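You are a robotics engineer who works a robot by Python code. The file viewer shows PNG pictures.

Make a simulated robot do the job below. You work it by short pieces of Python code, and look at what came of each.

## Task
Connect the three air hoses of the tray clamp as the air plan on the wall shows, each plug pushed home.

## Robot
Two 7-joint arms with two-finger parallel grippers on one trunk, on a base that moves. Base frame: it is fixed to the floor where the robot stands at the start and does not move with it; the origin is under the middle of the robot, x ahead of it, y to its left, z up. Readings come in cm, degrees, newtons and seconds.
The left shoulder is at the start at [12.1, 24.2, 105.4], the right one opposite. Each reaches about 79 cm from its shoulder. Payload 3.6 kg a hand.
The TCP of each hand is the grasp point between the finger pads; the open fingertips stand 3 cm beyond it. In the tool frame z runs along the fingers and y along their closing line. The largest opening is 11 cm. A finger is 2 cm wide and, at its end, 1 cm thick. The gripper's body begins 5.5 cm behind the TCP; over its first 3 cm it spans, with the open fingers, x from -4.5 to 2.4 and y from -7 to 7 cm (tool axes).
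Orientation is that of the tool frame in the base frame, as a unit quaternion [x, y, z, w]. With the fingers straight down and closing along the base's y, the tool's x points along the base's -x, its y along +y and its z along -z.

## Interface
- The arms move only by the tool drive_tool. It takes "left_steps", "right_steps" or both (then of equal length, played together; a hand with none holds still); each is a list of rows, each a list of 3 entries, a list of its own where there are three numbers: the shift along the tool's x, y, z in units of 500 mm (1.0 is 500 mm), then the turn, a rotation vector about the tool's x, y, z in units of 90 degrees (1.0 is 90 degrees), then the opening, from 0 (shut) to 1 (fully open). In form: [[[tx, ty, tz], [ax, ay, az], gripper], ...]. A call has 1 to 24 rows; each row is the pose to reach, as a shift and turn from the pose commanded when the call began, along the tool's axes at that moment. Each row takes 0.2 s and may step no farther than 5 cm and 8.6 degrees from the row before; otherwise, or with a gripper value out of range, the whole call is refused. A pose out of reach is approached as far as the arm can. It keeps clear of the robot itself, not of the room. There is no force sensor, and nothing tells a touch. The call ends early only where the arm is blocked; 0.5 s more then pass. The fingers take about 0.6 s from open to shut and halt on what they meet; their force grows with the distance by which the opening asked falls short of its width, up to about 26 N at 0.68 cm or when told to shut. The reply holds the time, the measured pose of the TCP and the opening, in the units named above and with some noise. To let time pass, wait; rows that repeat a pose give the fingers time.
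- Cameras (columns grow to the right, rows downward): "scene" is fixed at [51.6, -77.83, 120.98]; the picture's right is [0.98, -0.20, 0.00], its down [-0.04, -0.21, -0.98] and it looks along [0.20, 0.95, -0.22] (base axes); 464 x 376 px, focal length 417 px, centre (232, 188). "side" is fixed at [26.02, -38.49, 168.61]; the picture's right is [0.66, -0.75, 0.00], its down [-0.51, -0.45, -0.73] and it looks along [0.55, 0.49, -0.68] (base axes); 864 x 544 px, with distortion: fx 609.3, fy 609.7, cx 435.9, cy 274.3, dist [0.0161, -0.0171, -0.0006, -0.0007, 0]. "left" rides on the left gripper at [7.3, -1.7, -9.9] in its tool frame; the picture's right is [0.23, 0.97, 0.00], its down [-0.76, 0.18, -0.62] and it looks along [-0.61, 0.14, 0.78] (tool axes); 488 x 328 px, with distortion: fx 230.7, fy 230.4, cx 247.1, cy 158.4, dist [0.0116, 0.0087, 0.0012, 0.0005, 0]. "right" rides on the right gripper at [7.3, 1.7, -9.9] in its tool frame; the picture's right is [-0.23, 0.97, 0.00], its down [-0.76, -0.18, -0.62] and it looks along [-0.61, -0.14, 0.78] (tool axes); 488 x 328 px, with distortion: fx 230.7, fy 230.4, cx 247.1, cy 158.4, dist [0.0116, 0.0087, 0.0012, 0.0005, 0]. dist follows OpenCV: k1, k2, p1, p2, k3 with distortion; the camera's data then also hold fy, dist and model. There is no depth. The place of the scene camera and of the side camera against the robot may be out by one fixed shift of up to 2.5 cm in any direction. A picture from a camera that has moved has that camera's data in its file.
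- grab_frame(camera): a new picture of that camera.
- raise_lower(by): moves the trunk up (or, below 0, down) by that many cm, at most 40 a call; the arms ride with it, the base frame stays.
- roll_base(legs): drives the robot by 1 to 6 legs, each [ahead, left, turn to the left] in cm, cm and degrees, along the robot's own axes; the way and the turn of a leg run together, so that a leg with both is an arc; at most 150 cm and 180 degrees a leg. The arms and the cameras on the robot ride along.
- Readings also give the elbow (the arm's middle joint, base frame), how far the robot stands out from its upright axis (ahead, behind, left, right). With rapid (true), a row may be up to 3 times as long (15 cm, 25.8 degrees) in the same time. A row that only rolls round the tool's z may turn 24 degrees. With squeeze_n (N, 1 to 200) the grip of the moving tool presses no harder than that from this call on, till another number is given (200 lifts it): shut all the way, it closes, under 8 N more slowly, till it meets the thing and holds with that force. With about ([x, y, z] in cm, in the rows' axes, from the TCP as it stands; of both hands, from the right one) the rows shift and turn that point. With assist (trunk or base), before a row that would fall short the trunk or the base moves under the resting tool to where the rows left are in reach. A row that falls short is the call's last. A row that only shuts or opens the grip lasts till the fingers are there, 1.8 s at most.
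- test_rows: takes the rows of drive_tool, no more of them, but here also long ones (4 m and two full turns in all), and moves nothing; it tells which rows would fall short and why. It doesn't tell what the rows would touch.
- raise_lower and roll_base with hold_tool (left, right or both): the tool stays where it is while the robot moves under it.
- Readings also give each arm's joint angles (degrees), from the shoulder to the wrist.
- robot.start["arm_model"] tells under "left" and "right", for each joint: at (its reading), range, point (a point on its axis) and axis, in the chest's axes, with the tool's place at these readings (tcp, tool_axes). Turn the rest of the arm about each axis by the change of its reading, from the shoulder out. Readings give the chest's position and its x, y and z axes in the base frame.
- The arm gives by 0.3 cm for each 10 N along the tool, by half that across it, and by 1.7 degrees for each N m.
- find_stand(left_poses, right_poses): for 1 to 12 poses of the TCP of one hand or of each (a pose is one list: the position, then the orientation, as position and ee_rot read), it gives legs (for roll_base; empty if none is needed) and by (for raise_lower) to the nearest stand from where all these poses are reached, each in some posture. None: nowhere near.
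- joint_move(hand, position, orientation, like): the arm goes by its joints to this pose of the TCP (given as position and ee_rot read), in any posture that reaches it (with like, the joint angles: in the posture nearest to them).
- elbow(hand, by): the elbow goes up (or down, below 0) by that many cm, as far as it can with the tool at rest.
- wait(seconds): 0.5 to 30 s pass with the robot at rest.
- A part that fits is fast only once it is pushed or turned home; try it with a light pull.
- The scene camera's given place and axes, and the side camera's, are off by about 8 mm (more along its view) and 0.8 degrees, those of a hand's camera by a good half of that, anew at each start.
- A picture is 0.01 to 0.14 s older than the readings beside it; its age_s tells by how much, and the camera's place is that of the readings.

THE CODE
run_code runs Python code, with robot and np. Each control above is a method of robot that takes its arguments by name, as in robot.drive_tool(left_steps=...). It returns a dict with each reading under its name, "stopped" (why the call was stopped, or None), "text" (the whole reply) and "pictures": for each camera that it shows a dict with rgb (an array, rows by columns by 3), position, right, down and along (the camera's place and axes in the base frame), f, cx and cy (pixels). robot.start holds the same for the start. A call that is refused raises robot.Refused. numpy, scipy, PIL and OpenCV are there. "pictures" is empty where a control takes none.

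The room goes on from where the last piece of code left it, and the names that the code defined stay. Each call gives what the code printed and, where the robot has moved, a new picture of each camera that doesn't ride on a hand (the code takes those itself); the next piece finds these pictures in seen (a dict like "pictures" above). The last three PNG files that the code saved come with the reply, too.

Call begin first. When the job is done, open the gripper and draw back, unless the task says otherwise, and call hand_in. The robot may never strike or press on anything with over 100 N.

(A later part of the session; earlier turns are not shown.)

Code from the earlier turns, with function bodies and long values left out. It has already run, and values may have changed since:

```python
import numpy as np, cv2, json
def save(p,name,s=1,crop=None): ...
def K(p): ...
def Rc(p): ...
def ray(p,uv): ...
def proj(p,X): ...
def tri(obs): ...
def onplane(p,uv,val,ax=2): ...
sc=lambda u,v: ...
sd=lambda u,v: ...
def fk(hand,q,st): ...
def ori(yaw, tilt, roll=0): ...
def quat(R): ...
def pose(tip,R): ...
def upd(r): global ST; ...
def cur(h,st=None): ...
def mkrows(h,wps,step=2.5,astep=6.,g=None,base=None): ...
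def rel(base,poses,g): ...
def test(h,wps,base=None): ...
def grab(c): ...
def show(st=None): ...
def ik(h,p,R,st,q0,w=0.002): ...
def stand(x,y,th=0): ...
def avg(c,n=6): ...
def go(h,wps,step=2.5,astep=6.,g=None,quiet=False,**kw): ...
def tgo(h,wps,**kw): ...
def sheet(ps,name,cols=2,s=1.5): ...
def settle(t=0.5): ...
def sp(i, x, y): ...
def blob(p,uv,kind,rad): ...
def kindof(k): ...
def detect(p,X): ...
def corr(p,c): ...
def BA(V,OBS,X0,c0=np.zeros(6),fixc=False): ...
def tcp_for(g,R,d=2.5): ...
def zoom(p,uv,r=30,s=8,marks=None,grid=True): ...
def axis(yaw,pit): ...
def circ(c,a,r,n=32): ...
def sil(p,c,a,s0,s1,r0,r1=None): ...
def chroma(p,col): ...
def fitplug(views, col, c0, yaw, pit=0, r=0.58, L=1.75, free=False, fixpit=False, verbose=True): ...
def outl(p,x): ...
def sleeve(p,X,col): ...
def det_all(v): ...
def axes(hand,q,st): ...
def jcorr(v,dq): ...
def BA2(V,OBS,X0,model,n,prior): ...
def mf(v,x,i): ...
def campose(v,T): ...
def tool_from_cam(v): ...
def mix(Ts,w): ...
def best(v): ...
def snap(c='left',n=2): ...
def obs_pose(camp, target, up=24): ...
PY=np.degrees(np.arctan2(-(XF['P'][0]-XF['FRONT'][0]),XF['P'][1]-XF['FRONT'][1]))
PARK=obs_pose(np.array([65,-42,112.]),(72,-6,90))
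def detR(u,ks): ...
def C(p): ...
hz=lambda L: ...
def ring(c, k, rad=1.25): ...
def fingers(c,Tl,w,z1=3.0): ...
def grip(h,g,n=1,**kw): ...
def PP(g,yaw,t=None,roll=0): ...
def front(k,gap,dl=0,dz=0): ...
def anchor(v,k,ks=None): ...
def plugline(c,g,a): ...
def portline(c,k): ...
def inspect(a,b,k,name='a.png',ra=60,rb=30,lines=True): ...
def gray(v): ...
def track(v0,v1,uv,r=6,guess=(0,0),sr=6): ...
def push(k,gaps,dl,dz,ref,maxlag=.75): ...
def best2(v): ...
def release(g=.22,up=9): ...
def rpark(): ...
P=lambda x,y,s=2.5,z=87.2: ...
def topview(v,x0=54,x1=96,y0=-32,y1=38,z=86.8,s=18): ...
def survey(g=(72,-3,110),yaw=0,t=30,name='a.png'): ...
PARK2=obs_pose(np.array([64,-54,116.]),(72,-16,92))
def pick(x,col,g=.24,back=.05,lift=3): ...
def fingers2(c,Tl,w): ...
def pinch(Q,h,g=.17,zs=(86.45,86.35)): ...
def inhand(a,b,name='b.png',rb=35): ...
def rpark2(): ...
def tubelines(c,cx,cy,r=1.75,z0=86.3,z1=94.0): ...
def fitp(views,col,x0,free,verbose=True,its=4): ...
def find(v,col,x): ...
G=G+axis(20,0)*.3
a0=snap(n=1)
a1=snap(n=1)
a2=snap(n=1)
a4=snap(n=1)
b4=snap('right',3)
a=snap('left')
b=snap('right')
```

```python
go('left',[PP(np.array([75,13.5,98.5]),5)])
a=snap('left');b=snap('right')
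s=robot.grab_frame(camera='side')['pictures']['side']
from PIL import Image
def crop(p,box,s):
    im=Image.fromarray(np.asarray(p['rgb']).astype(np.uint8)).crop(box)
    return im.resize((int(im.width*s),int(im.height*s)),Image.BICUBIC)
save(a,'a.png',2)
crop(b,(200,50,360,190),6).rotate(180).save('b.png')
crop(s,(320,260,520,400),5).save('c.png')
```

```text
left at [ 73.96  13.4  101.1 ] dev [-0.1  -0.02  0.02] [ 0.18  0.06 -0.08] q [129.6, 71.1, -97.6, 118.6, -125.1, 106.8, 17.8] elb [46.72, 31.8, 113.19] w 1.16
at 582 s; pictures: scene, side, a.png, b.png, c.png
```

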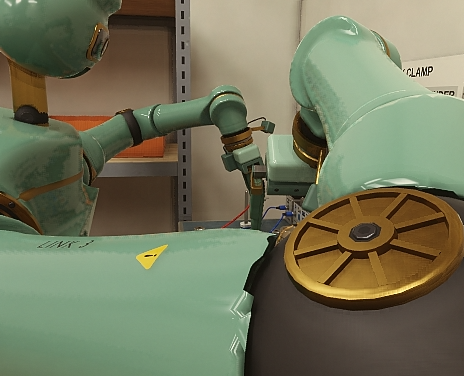

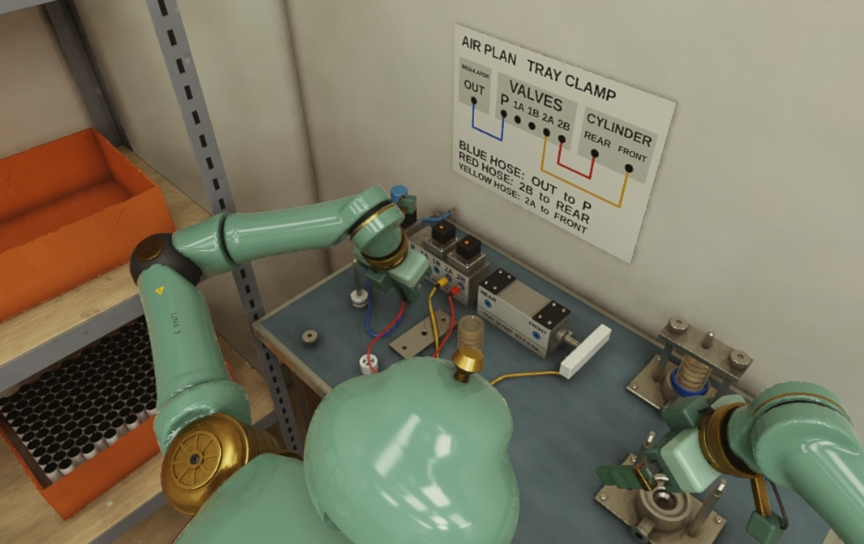

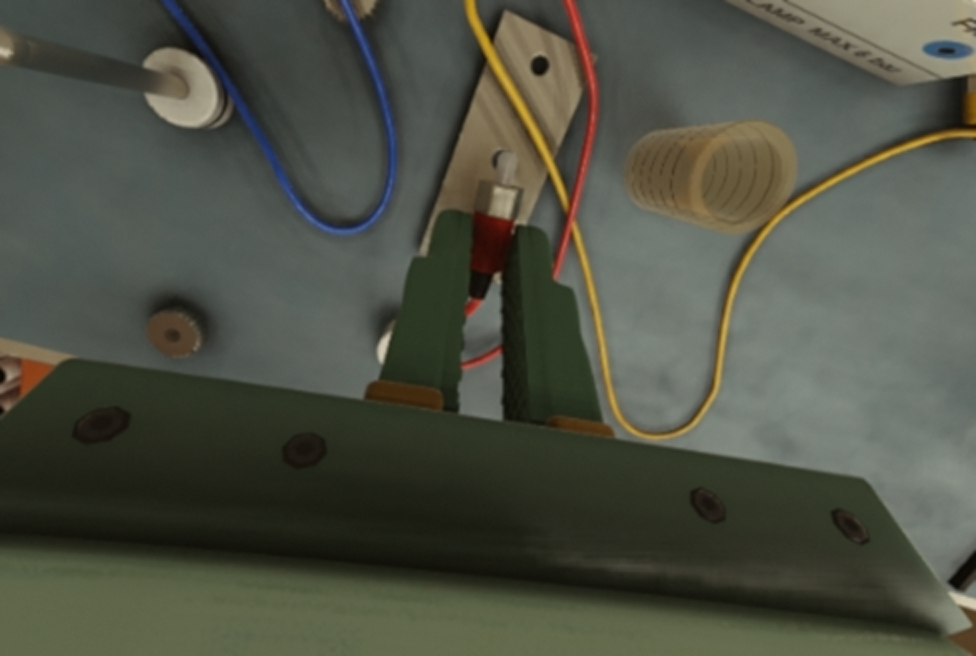

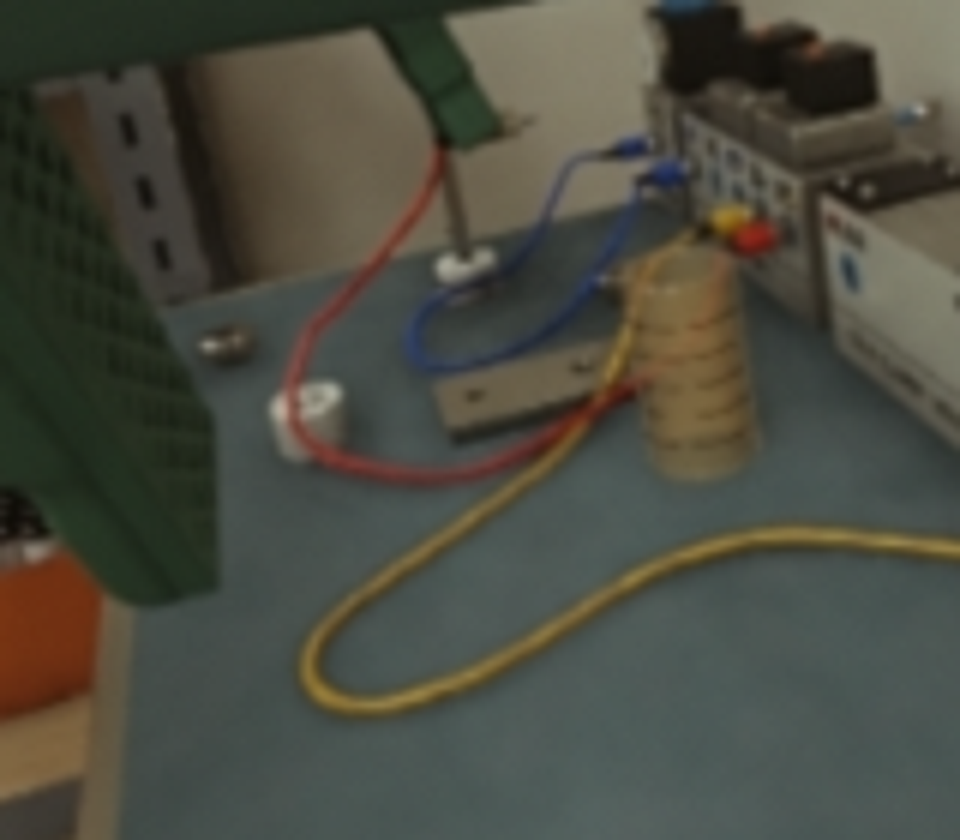

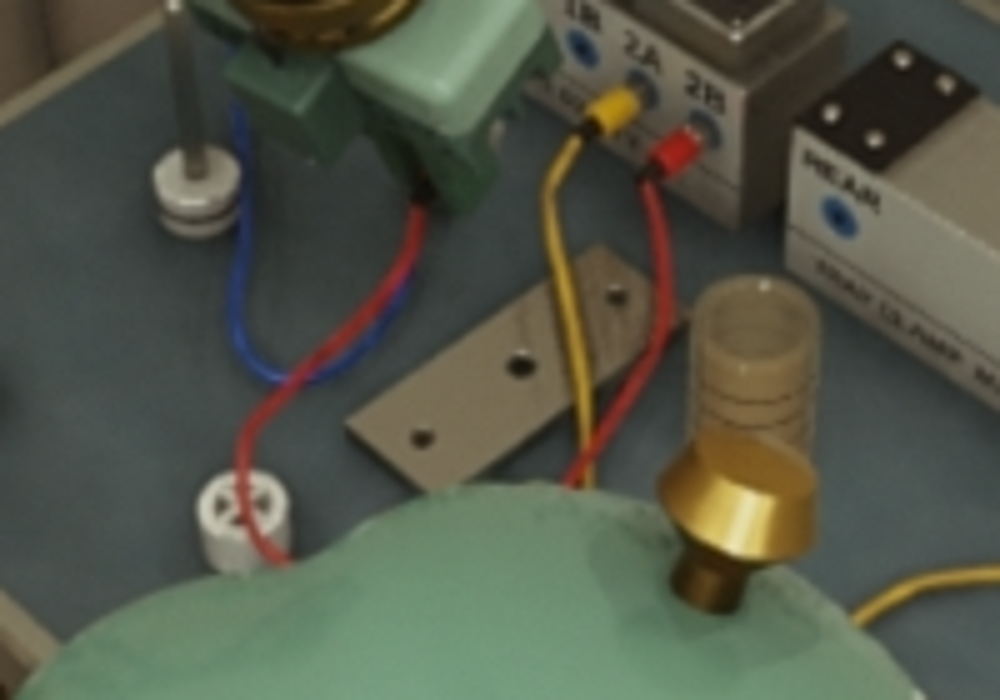

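```python
dl,dz=-.06,.14
go('left',[PP(np.array([80,15.5,98.]),0),PP(np.array([83.5,12.5,97.]),PY),PP(front('REAR',2.0,dl,dz)+[0,0,5.5],PY)])
a=snap('left');b=snap('right')
s=robot.grab_frame(camera='side')['pictures']['side']
print(anchor(a,'REAR'))
save(a,'a.png',2)
crop(b,(200,50,360,190),6).rotate(180).save('b.png')
crop(s,(320,260,520,400),5).save('c.png')
```

```text
left at [82.61  7.04 98.62] dev [ 0.02 -0.09 -0.03] [-0.12  0.06 -0.29] q [120.2, 53.9, -95.5, 102.2, -123.1, 96.8, 16.0] elb [55.02, 26.79, 113.74] w 1.16
 anchor left [[0.01, 0.03, -0.0]]
{'position': array([ 86.16,   8.36, 110.05]), 'right': array([ 0.16, -0.98,  0.08]), 'down': array([-0.93, -0.13,  0.34]), 'along': array([-0.32, -0.13, -0.94]), 'f': 230.7, 'cx': 247.1, 'cy': 158.4, 'fy': 230.4, 'dist': array([0.01, 0.01, 0.  , 0.  , 0.  ]), 'model': 'radial', 'age_s': 0.049, 'rgb': array([[[ 44,  46,  42],
        [ 44,  46,  42],
        [ 44,  46,  42],
        ...,
        [ 88,  88,  80],
        [104, 107, 101],
        [104, 110, 106]],

       [[ 44,  47,  42],
        [ 44,  46,  42],
        [ 43,  46,  42],
        ...,
        [ 98, 100,  92],
        [104, 108, 102],
        [102, 110, 104]],

       [[ 45,  47,  42],
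        [ 44,  46,  42],
        [ 44,  47,  42],
        ...,
        [102, 106,  99],
        [102, 109, 104],
        [101, 109, 104]],

       ...,

       [[105, 112,  82],
        [104, 110,  81],
        [104, 112,  82],
        ...,
        [202, 195, 168],
        [205, 196, 169],
        [208, 199, 172]],

       [[104, 111,  81],
        [104, 111,  82],
        [104, 111,  82],
        ...,
        [157, 150, 124],
        [162, 151, 124],
        [170, 157, 131]],

       [[104, 110,  80],
        [104, 110,  80],
        [104, 112,  82],
        ...,
        [122, 115,  88],
        [116, 104,  78],
        [114, 100,  73]]], shape=(328, 488, 3), dtype=uint8), 'tool': (array([82.61,  7.04, 98.62]), array([[ 0.94, -0.06,  0.34],
       [-0.05, -1.  , -0.02],
       [ 0.34,  0.  , -0.94]])), 'q': [120.2, 53.9, -95.5, 102.2, -123.1, 96.8, 16.0], 'cmd': (array([82.59,  7.13, 98.65]), array([[ 0.94, -0.05,  0.34],
       [-0.05, -1.  , -0.02],
       [ 0.34,  0.  , -0.94]])), 'cam': 'left', 'left': ((array([82.61,  7.04, 98.62]), array([[ 0.94, -0.06,  0.34],
       [-0.05, -1.  , -0.02],
       [ 0.34,  0.  , -0.94]])), (array([82.59,  7.13, 98.65]), array([[ 0.94, -0.05,  0.34],
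       [-0.05, -1.  , -0.02],
       [ 0.34,  0.  , -0.94]])))}
at 584 s; pictures: scene, side, a.png, b.png, c.png
```

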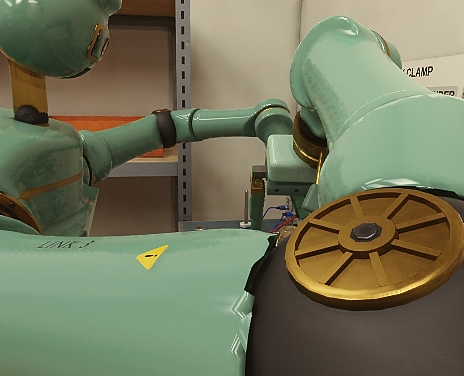

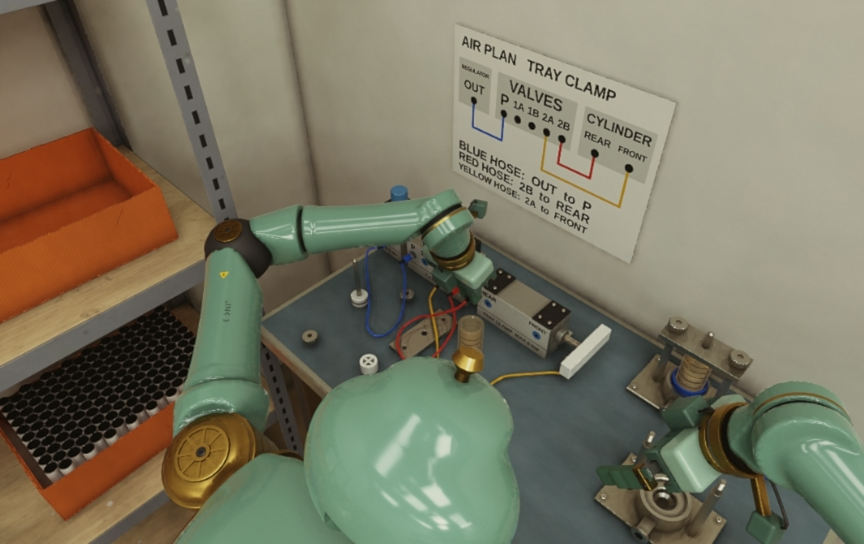

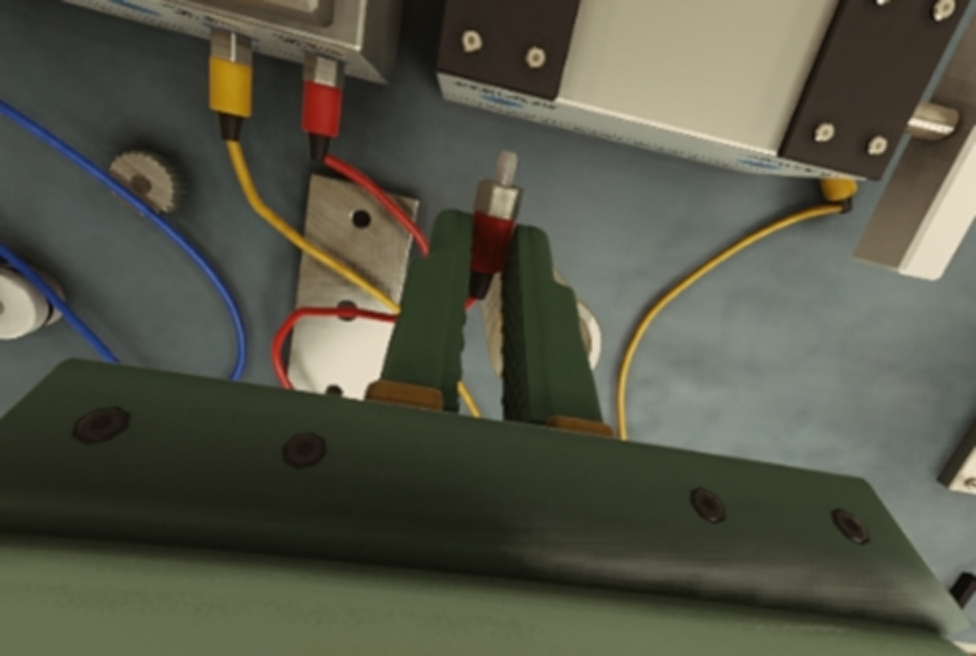

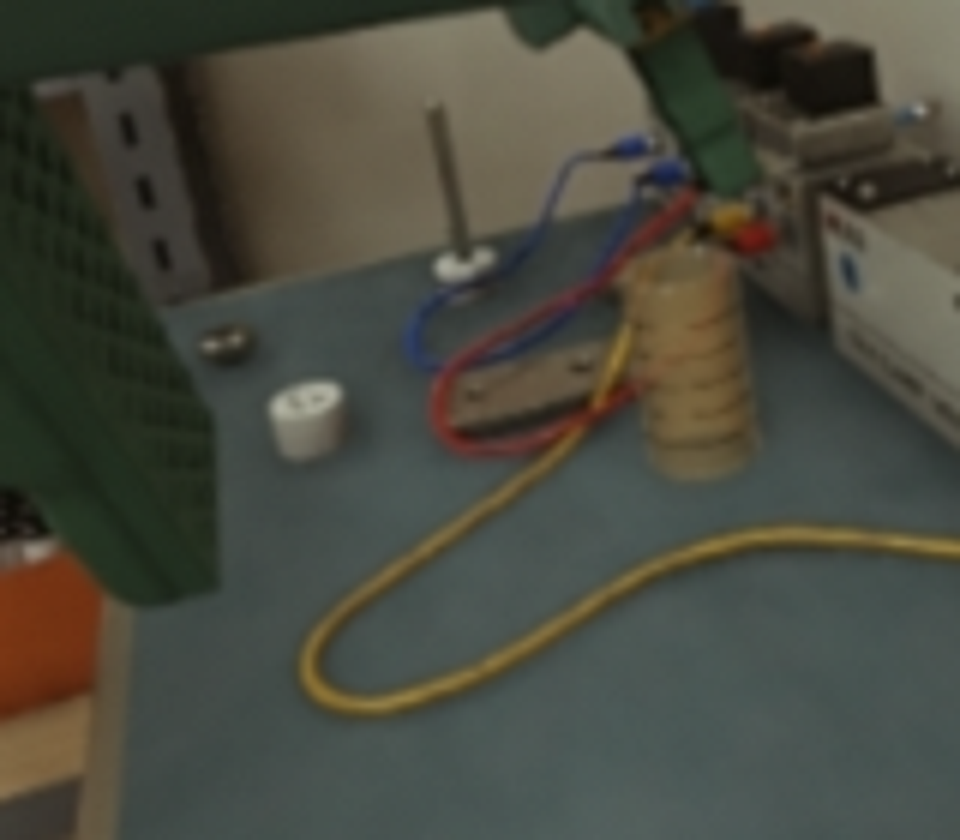

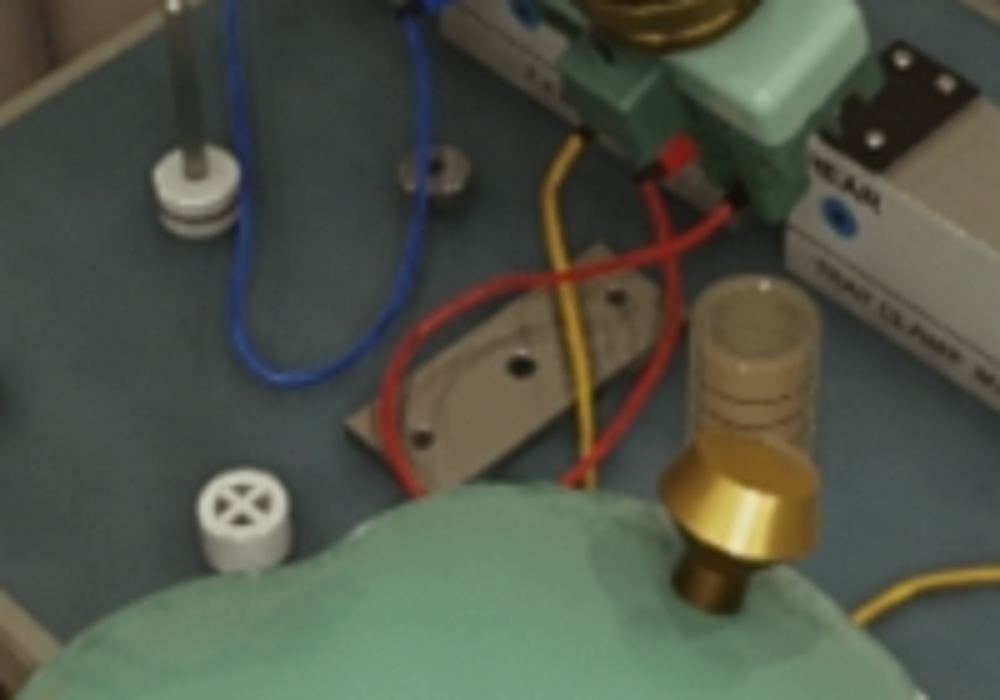

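```python
for up in (18,22):
    p,R=obs_pose(np.array([80,-19,102.]),(87.5,6,90.5),up=up)
    print(up,p.round(1))
    for nm,t in dict(tipL=[0,6.5,3],tipR=[0,-6.5,3],cam=[7.3,1.7,-9.9],camf=[9.5,1.7,-8],b1=[2.4,7,-5.5],b2=[2.4,-7,-5.5],wrist=[0,0,-22]).items():
        print('  ',nm,(p+R@np.array(t)).round(1))
p,R=obs_pose(np.array([74,-26,106.]),(87.5,6,90.5),up=20);print(p)
p,R=PP(front('REAR',.8,dl,dz),PY)
for nm,t in dict(tip=[0,0,3],b1=[2.4,7,-5.5],b2=[2.4,-7,-5.5],b3=[-4.5,7,-5.5],b4=[-4.5,-7,-5.5],f1=[-1,1.6,3],f2=[-1,1.8,0],f3=[-1,2.5,-1.5]).items():
    print('  L',nm,(p+R@np.array(t)).round(1))
```

```text
18 [ 85.1  -7.7 100.9]
   tipL [79.6 -3.7 98.9]
   tipR [92.  -7.5 98.9]
   cam [ 80. -19. 102.]
   camf [ 80.  -19.   99.1]
   b1 [ 76.8 -11.2 102.7]
   b2 [ 90.2 -15.2 102.7]
   wrist [ 80.4 -23.5 115.5]
22 [ 85.1  -7.9 100. ]
   tipL [79.5 -4.  97.9]
   tipR [91.9 -7.7 97.9]
   cam [ 80. -19. 102.]
   camf [ 79.9 -19.2  99.1]
   b1 [ 76.8 -11.2 102.3]
   b2 [ 90.2 -15.2 102.3]
   wrist [ 80.7 -22.5 115.8]
[ 80.3  -15.42 104.38]
  L tip [84.8  7.  90.3]
  L b1 [83.8  0.1 99.1]
  L b2 [84.5 14.  99.1]
  L b3 [77.3  0.4 96.8]
  L b4 [78.1 14.4 96.8]
  L f1 [83.8  5.5 90. ]
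  L f2 [82.8  5.3 92.8]
  L f3 [82.2  4.6 94.2]
at 584 s; pictures: none, as the robot has not moved
```

```python
tgo('right',[obs_pose(np.array([74,-27,107.]),(87.5,6,90.5),up=20),obs_pose(np.array([80,-20,102.5]),(87.5,6,90.5),up=20)])
go('left',[PP(front('REAR',.85,dl,dz)+[0,0,5.5],PY)])
a=snap('left');b=snap('right')
inspect(a,b,'REAR','a.png')
save(b,'b.png',2)
```

```text
right at [ 84.84  -8.79 100.74] dev [-0.17 -0.05 -0.16] [-0.06  0.22  0.01] q [105.2, 7.8, -79.8, 72.4, 113.2, -63.9, 6.2] elb [66.41, -46.28, 109.2] w 10.99
left at [83.92  7.14 98.53] dev [ 0.18  0.07 -0.12] [-0.12  0.06 -0.29] q [123.1, 52.0, -100.4, 98.9, -119.6, 93.0, 16.1] elb [54.82, 26.33, 114.39] w 1.16
 anchor right [[-0.02, 0.01, -0.0]]
assumed tip: gap 0.80 lat -0.03 up 5.57 axis [-0.13  0.01]
at 588 s; pictures: scene, side, a.png, b.png
```

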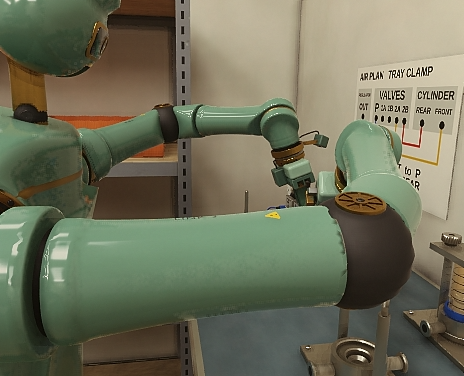

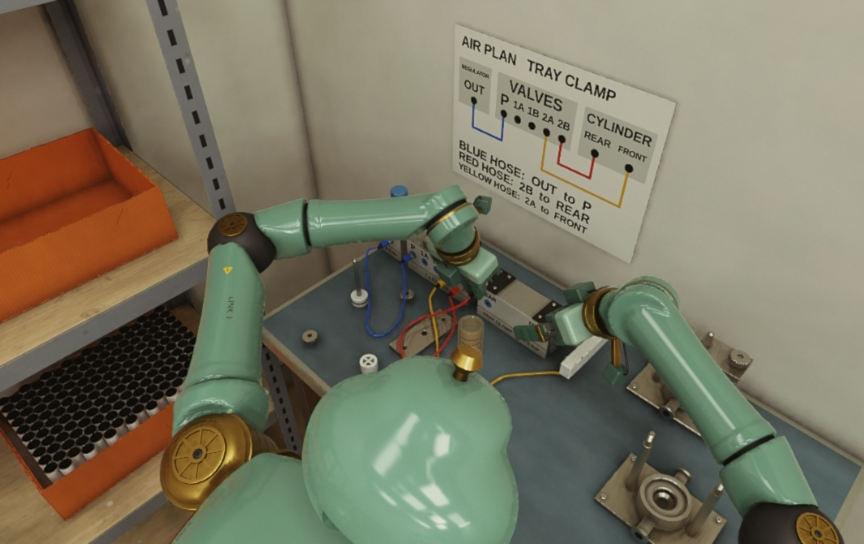

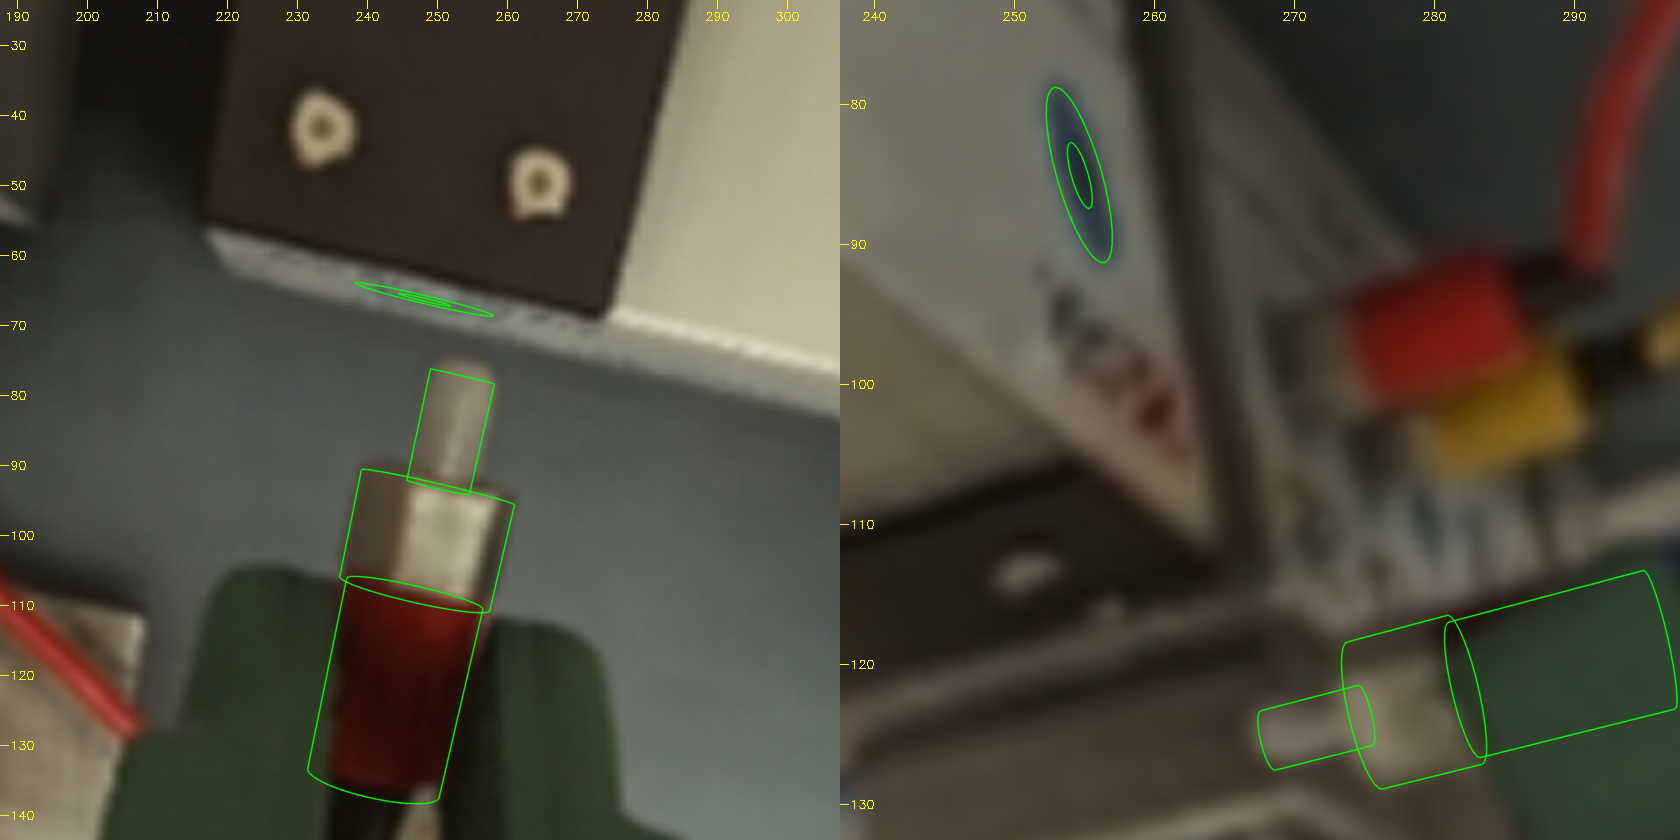

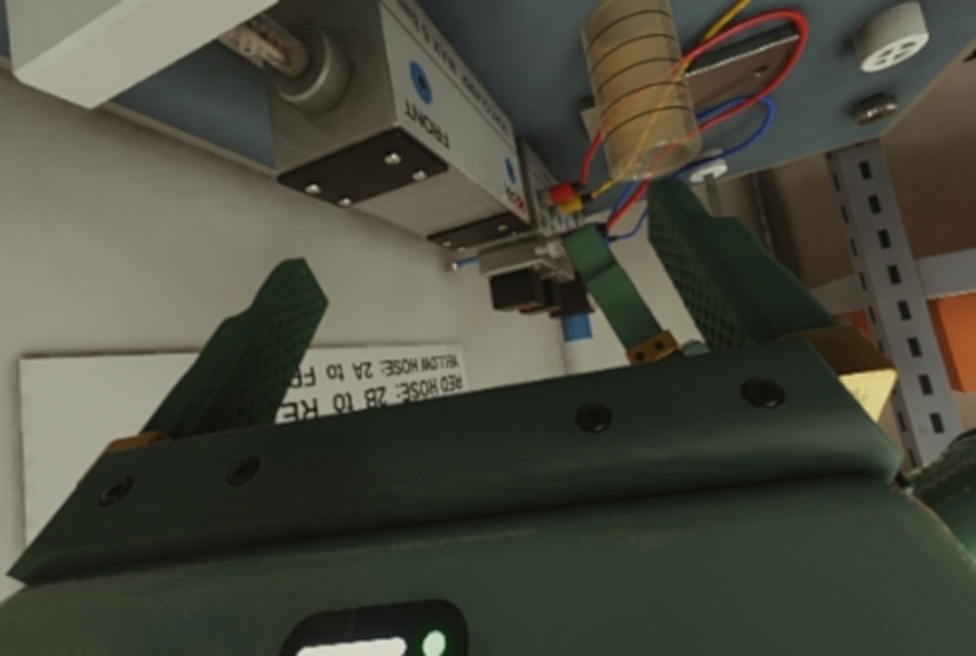

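```python
go('left',[PP(front('REAR',.8,dl,dz)+[0,0,2.2],PY)],step=1.2)
a1=snap('left');b1=snap('right')
crop(b1,(230,20,380,150),6).rotate(180).save('b.png')
inspect(a1,b1,'REAR','a.png')
s=robot.grab_frame(camera='side')['pictures']['side']
crop(s,(400,260,540,380),7).save('c.png')
```

```text
left at [83.95  6.94 95.39] dev [ 0.16 -0.13  0.04] [-0.12  0.06 -0.29] q [119.1, 52.5, -100.7, 100.3, -121.5, 89.2, 19.2] elb [55.67, 26.44, 113.08] w 1.16
 anchor right [[-0.01, -0.0, -0.02]]
assumed tip: gap 0.71 lat -0.13 up 2.37 axis [-0.14 -0.02]
at 589 s; pictures: scene, side, b.png, a.png, c.png
```

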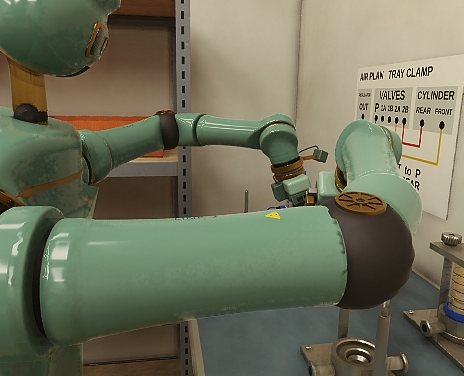

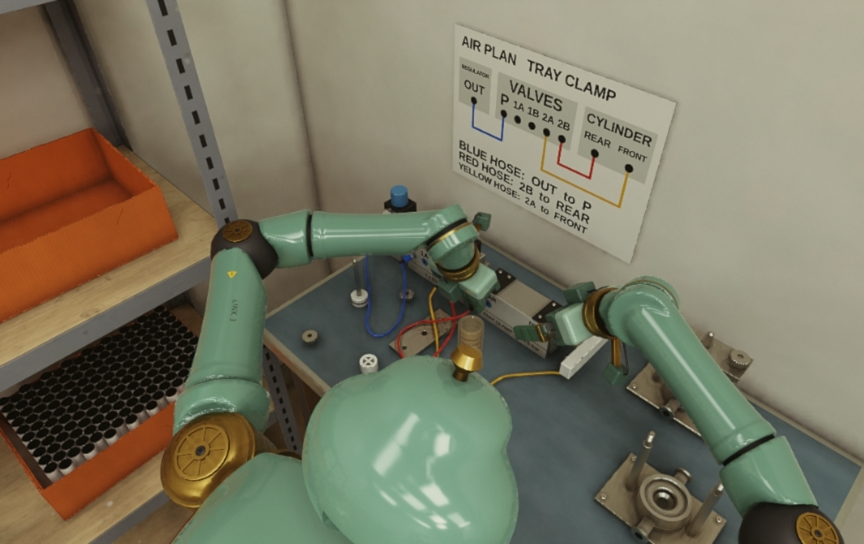

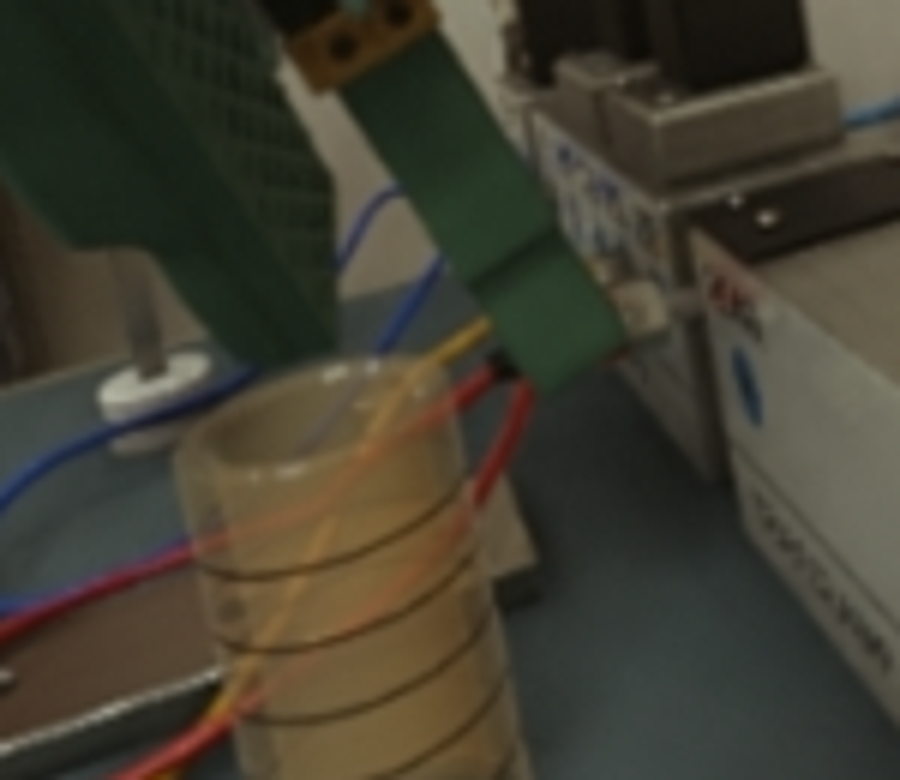

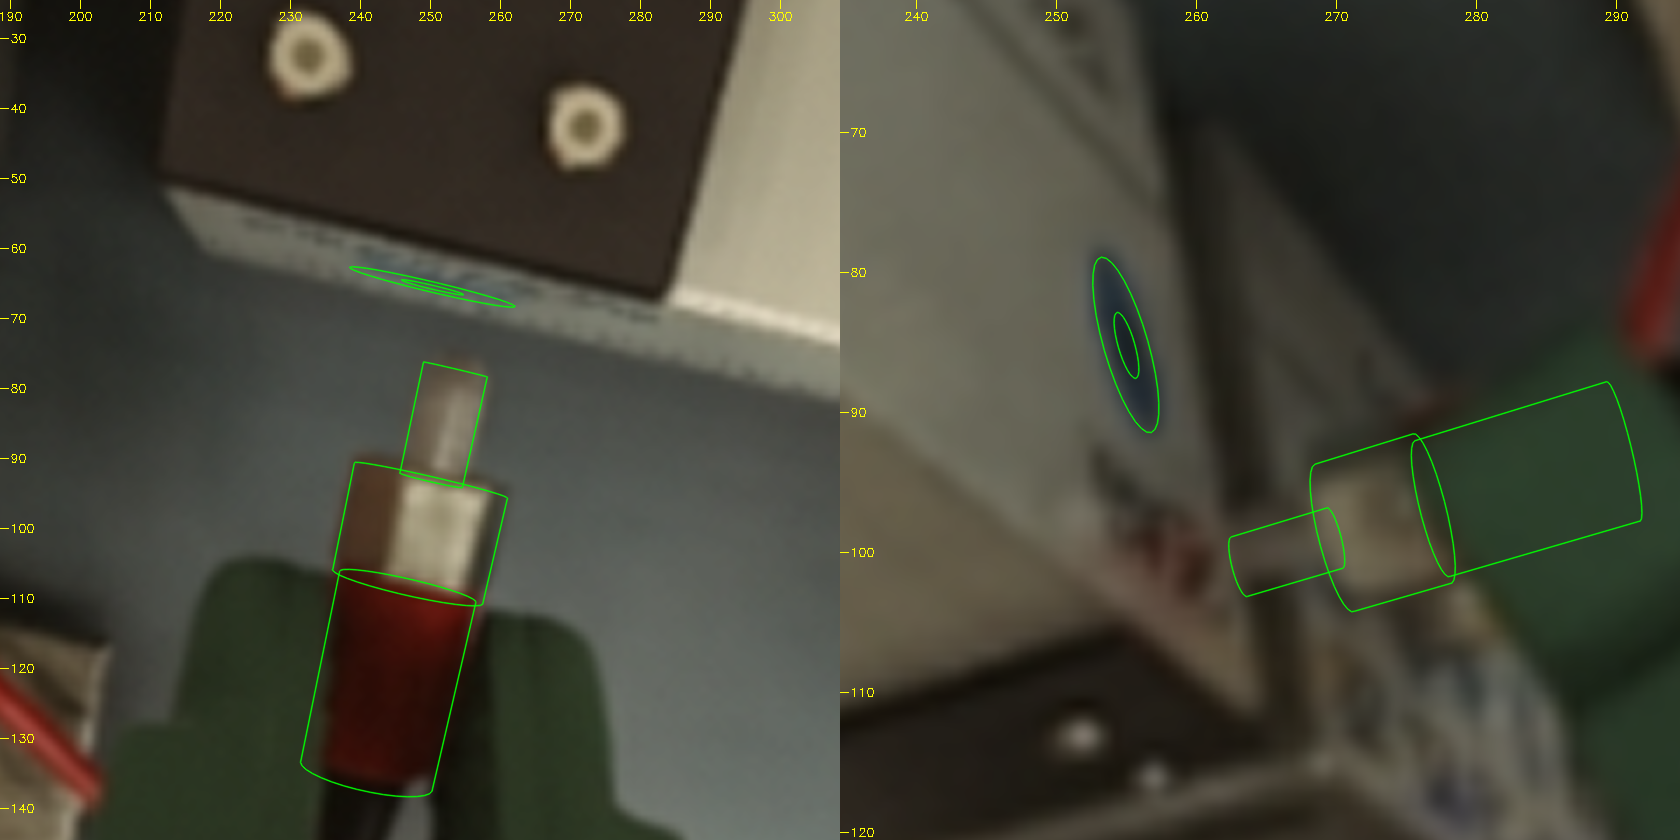

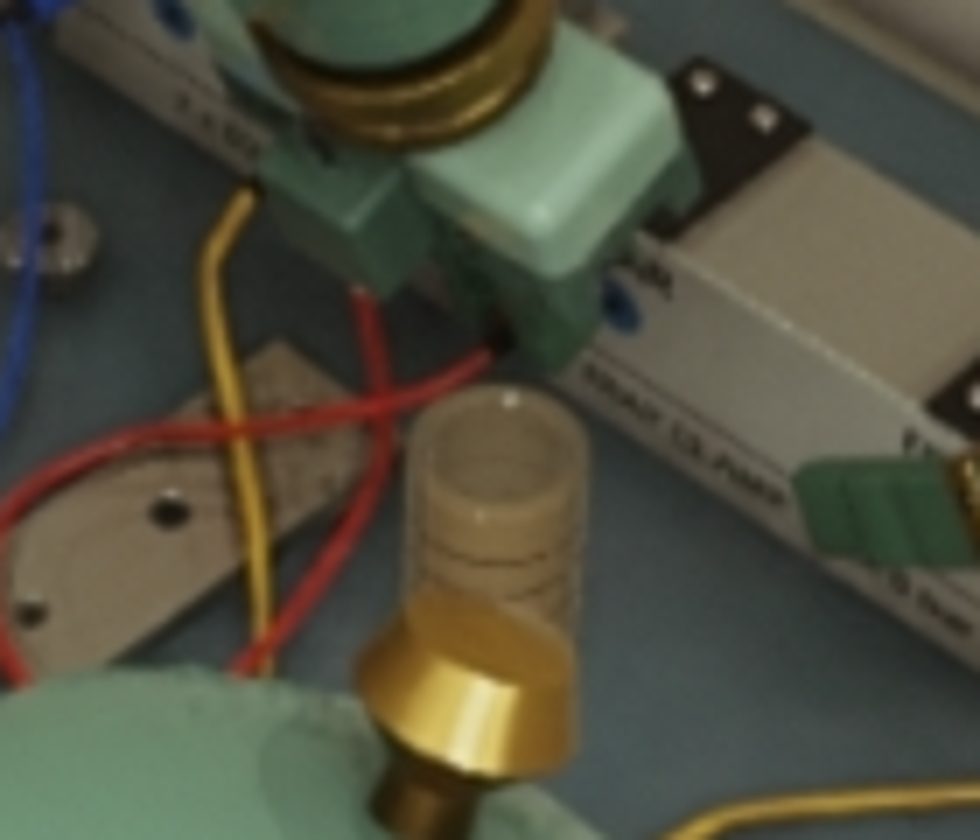

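```python
dl,dz=-.04,.11
go('left',[PP(front('REAR',.65,dl,dz)+[0,0,1.0],PY),PP(front('REAR',.6,dl,dz),PY)],step=.8)
a=snap('left',3);b=snap('right',3)
crop(b,(230,20,380,150),6).rotate(180).save('b.png')
inspect(a,b,'REAR','a.png',ra=45,rb=22)
```

```text
left at [84.09  7.01 93.12] dev [ 0.1  -0.07 -0.  ] [-0.12  0.06 -0.29] q [116.4, 52.5, -100.9, 100.1, -122.6, 86.6, 20.6] elb [55.73, 26.44, 112.11] w 1.16
 anchor right [[0.01, -0.01, -0.01]]
assumed tip: gap 0.54 lat -0.13 up 0.12 axis [-0.14 -0.03]
at 590 s; pictures: scene, side, b.png, a.png
```

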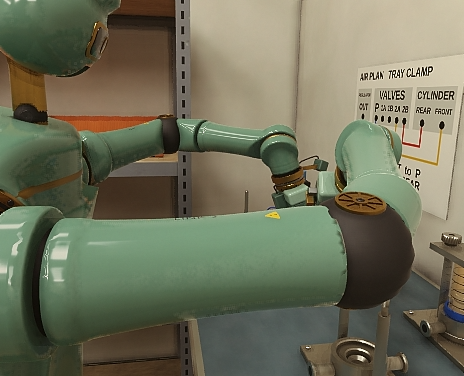

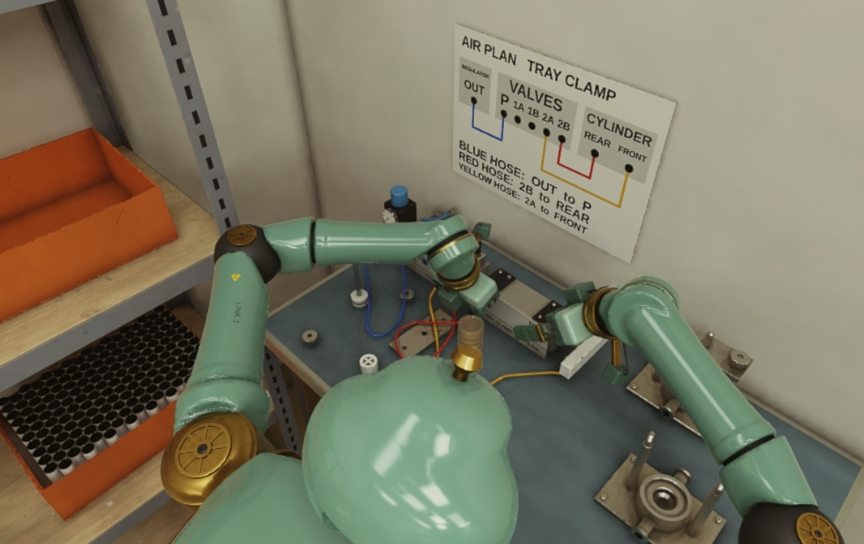

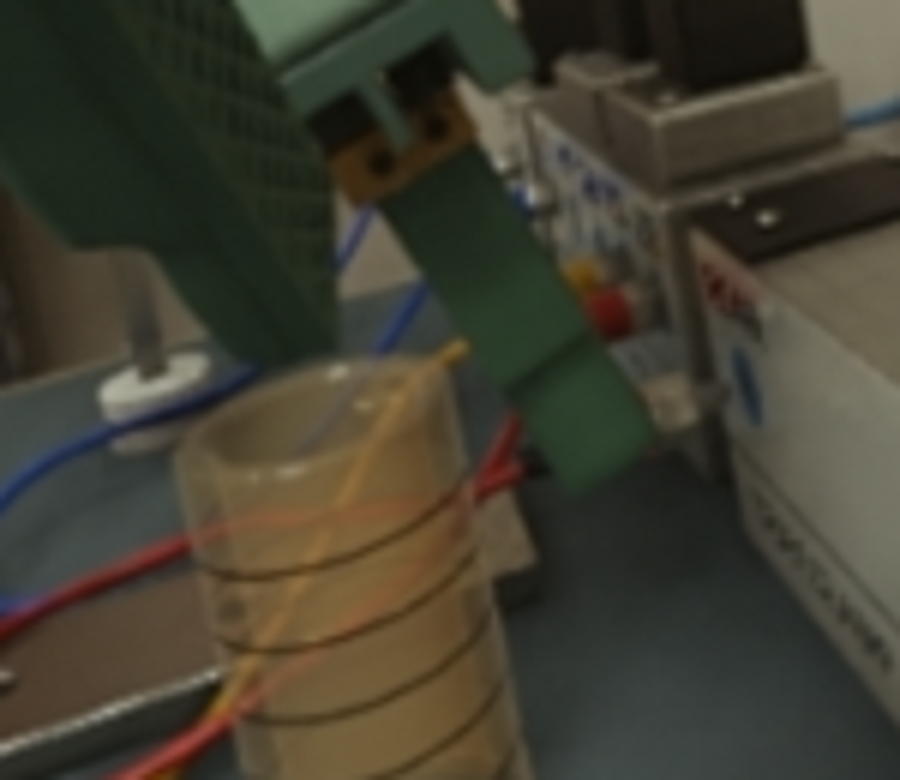

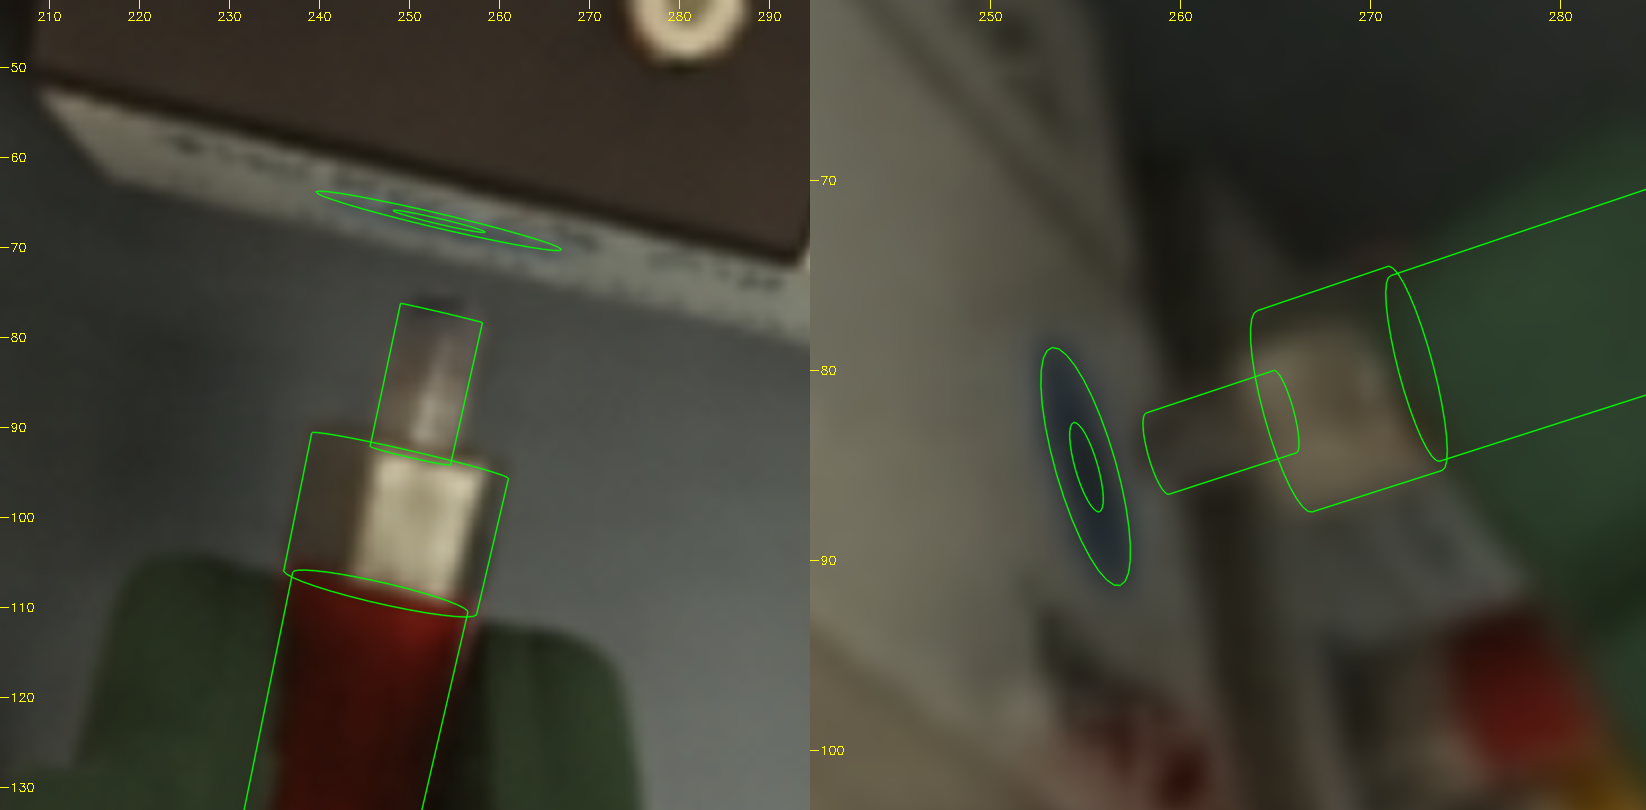

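```python
dl,dz=.03,.05
go('left',[PP(front('REAR',.6,dl,dz),PY)],step=.8)
ref=(snap(),snap('right'),.6)
r=push('REAR',[.2,-.15,-.5],dl,dz,ref,maxlag=.3)
a=snap('left',3);b=snap('right',3)
inspect(a,b,'REAR','a.png',ra=45,rb=22)
```

```text
left at [84.    7.08 93.17] dev [ 0.   -0.07  0.11] [-0.12  0.06 -0.29] q [116.3, 52.6, -100.9, 100.3, -122.7, 86.6, 20.7] elb [55.73, 26.32, 112.04] w 1.16
gap 0.20: seen gap 0.13 rise -0.04 (0.80) | read gap 0.17 lat -0.05 z 0.02 rot [-0.08  0.08 -0.06] | slip px [0. 0.] 1.0 1.16
gap -0.15: seen gap -0.06 rise -0.03 (0.83) | read gap -0.09 lat -0.07 z -0.02 rot [-0.03  0.19 -0.13] | slip px [0. 0.] 1.0 1.16
gap -0.50: seen gap -0.29 rise -0.08 (0.84) | read gap -0.23 lat -0.01 z 0.02 rot [-0.14  0.43 -0.05] | slip px [0. 0.] 0.99 1.16
assumed tip: gap -0.31 lat 0.02 up 0.05 axis [-0.03 -0.28]
at 595 s; pictures: scene, side, a.png
```

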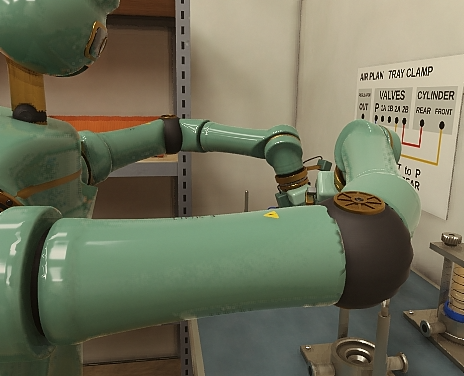

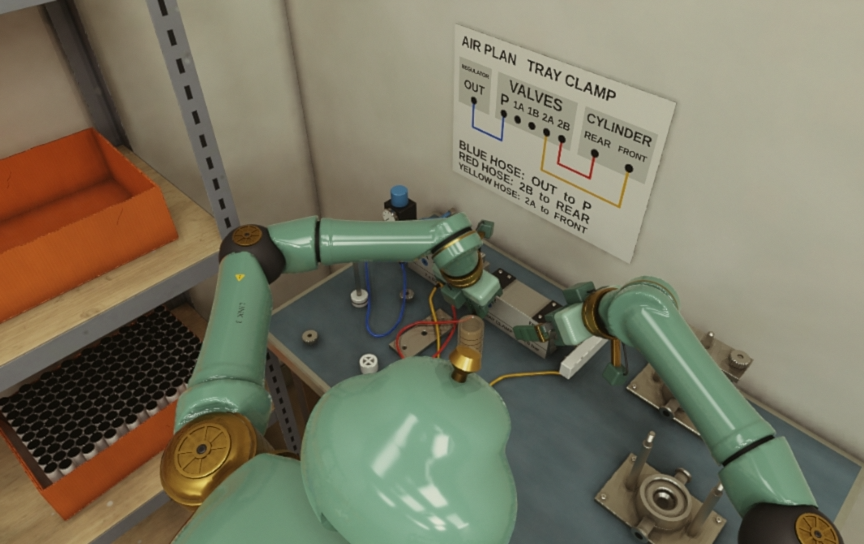

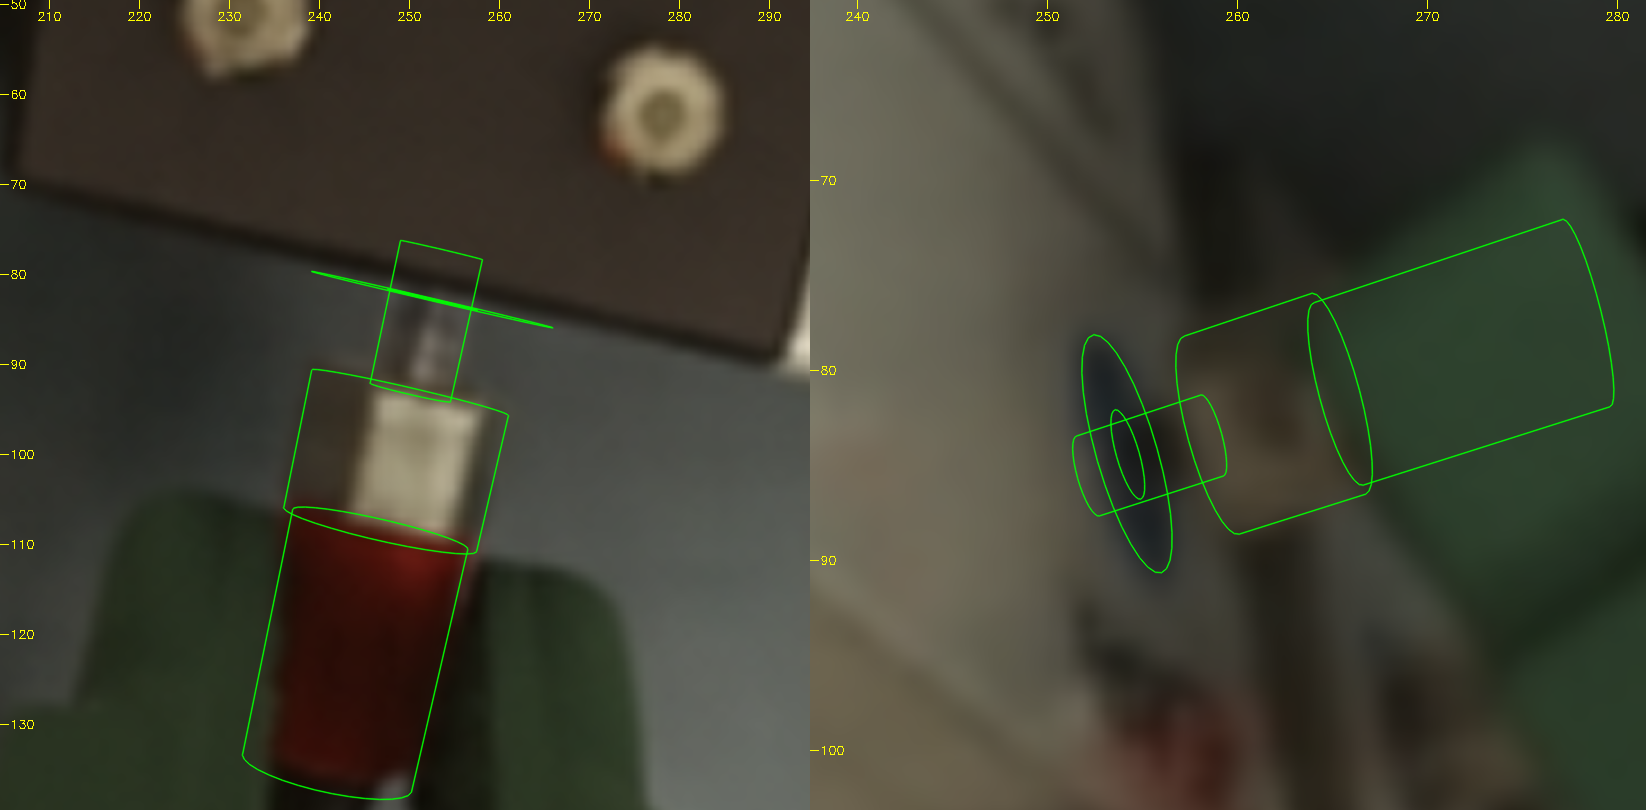

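```python
r=push('REAR',[-.75,-1.0,-1.2,-1.4],dl,dz,ref,maxlag=.72)
a=snap('left',3);b=snap('right',3)
inspect(a,b,'REAR','a.png',ra=45,rb=22,lines=False)
```

```text
gap -0.75: seen gap -0.38 rise -0.06 (0.85) | read gap -0.36 lat -0.08 z 0.04 rot [-0.09  0.87 -0.05] | slip px [0. 0.] 1.0 1.16
gap -1.00: seen gap -0.47 rise -0.08 (0.85) | read gap -0.39 lat -0.07 z 0.12 rot [ 0.09  0.83 -0.03] | slip px [0. 0.] 0.99 1.16
gap -1.20: seen gap -0.81 rise -0.08 (0.85) | read gap -0.84 lat -0.07 z 0.10 rot [ 0.15  0.44 -0.01] | slip px [0.   0.12] 1.0 1.16
gap -1.40: seen gap -0.88 rise -0.09 (0.85) | read gap -0.86 lat -0.07 z 0.08 rot [0.21 0.81 0.13] | slip px [0.   0.12] 0.99 1.16
assumed tip: gap -0.82 lat -0.03 up 0.08 axis [ 0.14 -0.82]
at 599 s; pictures: scene, side, a.png
```

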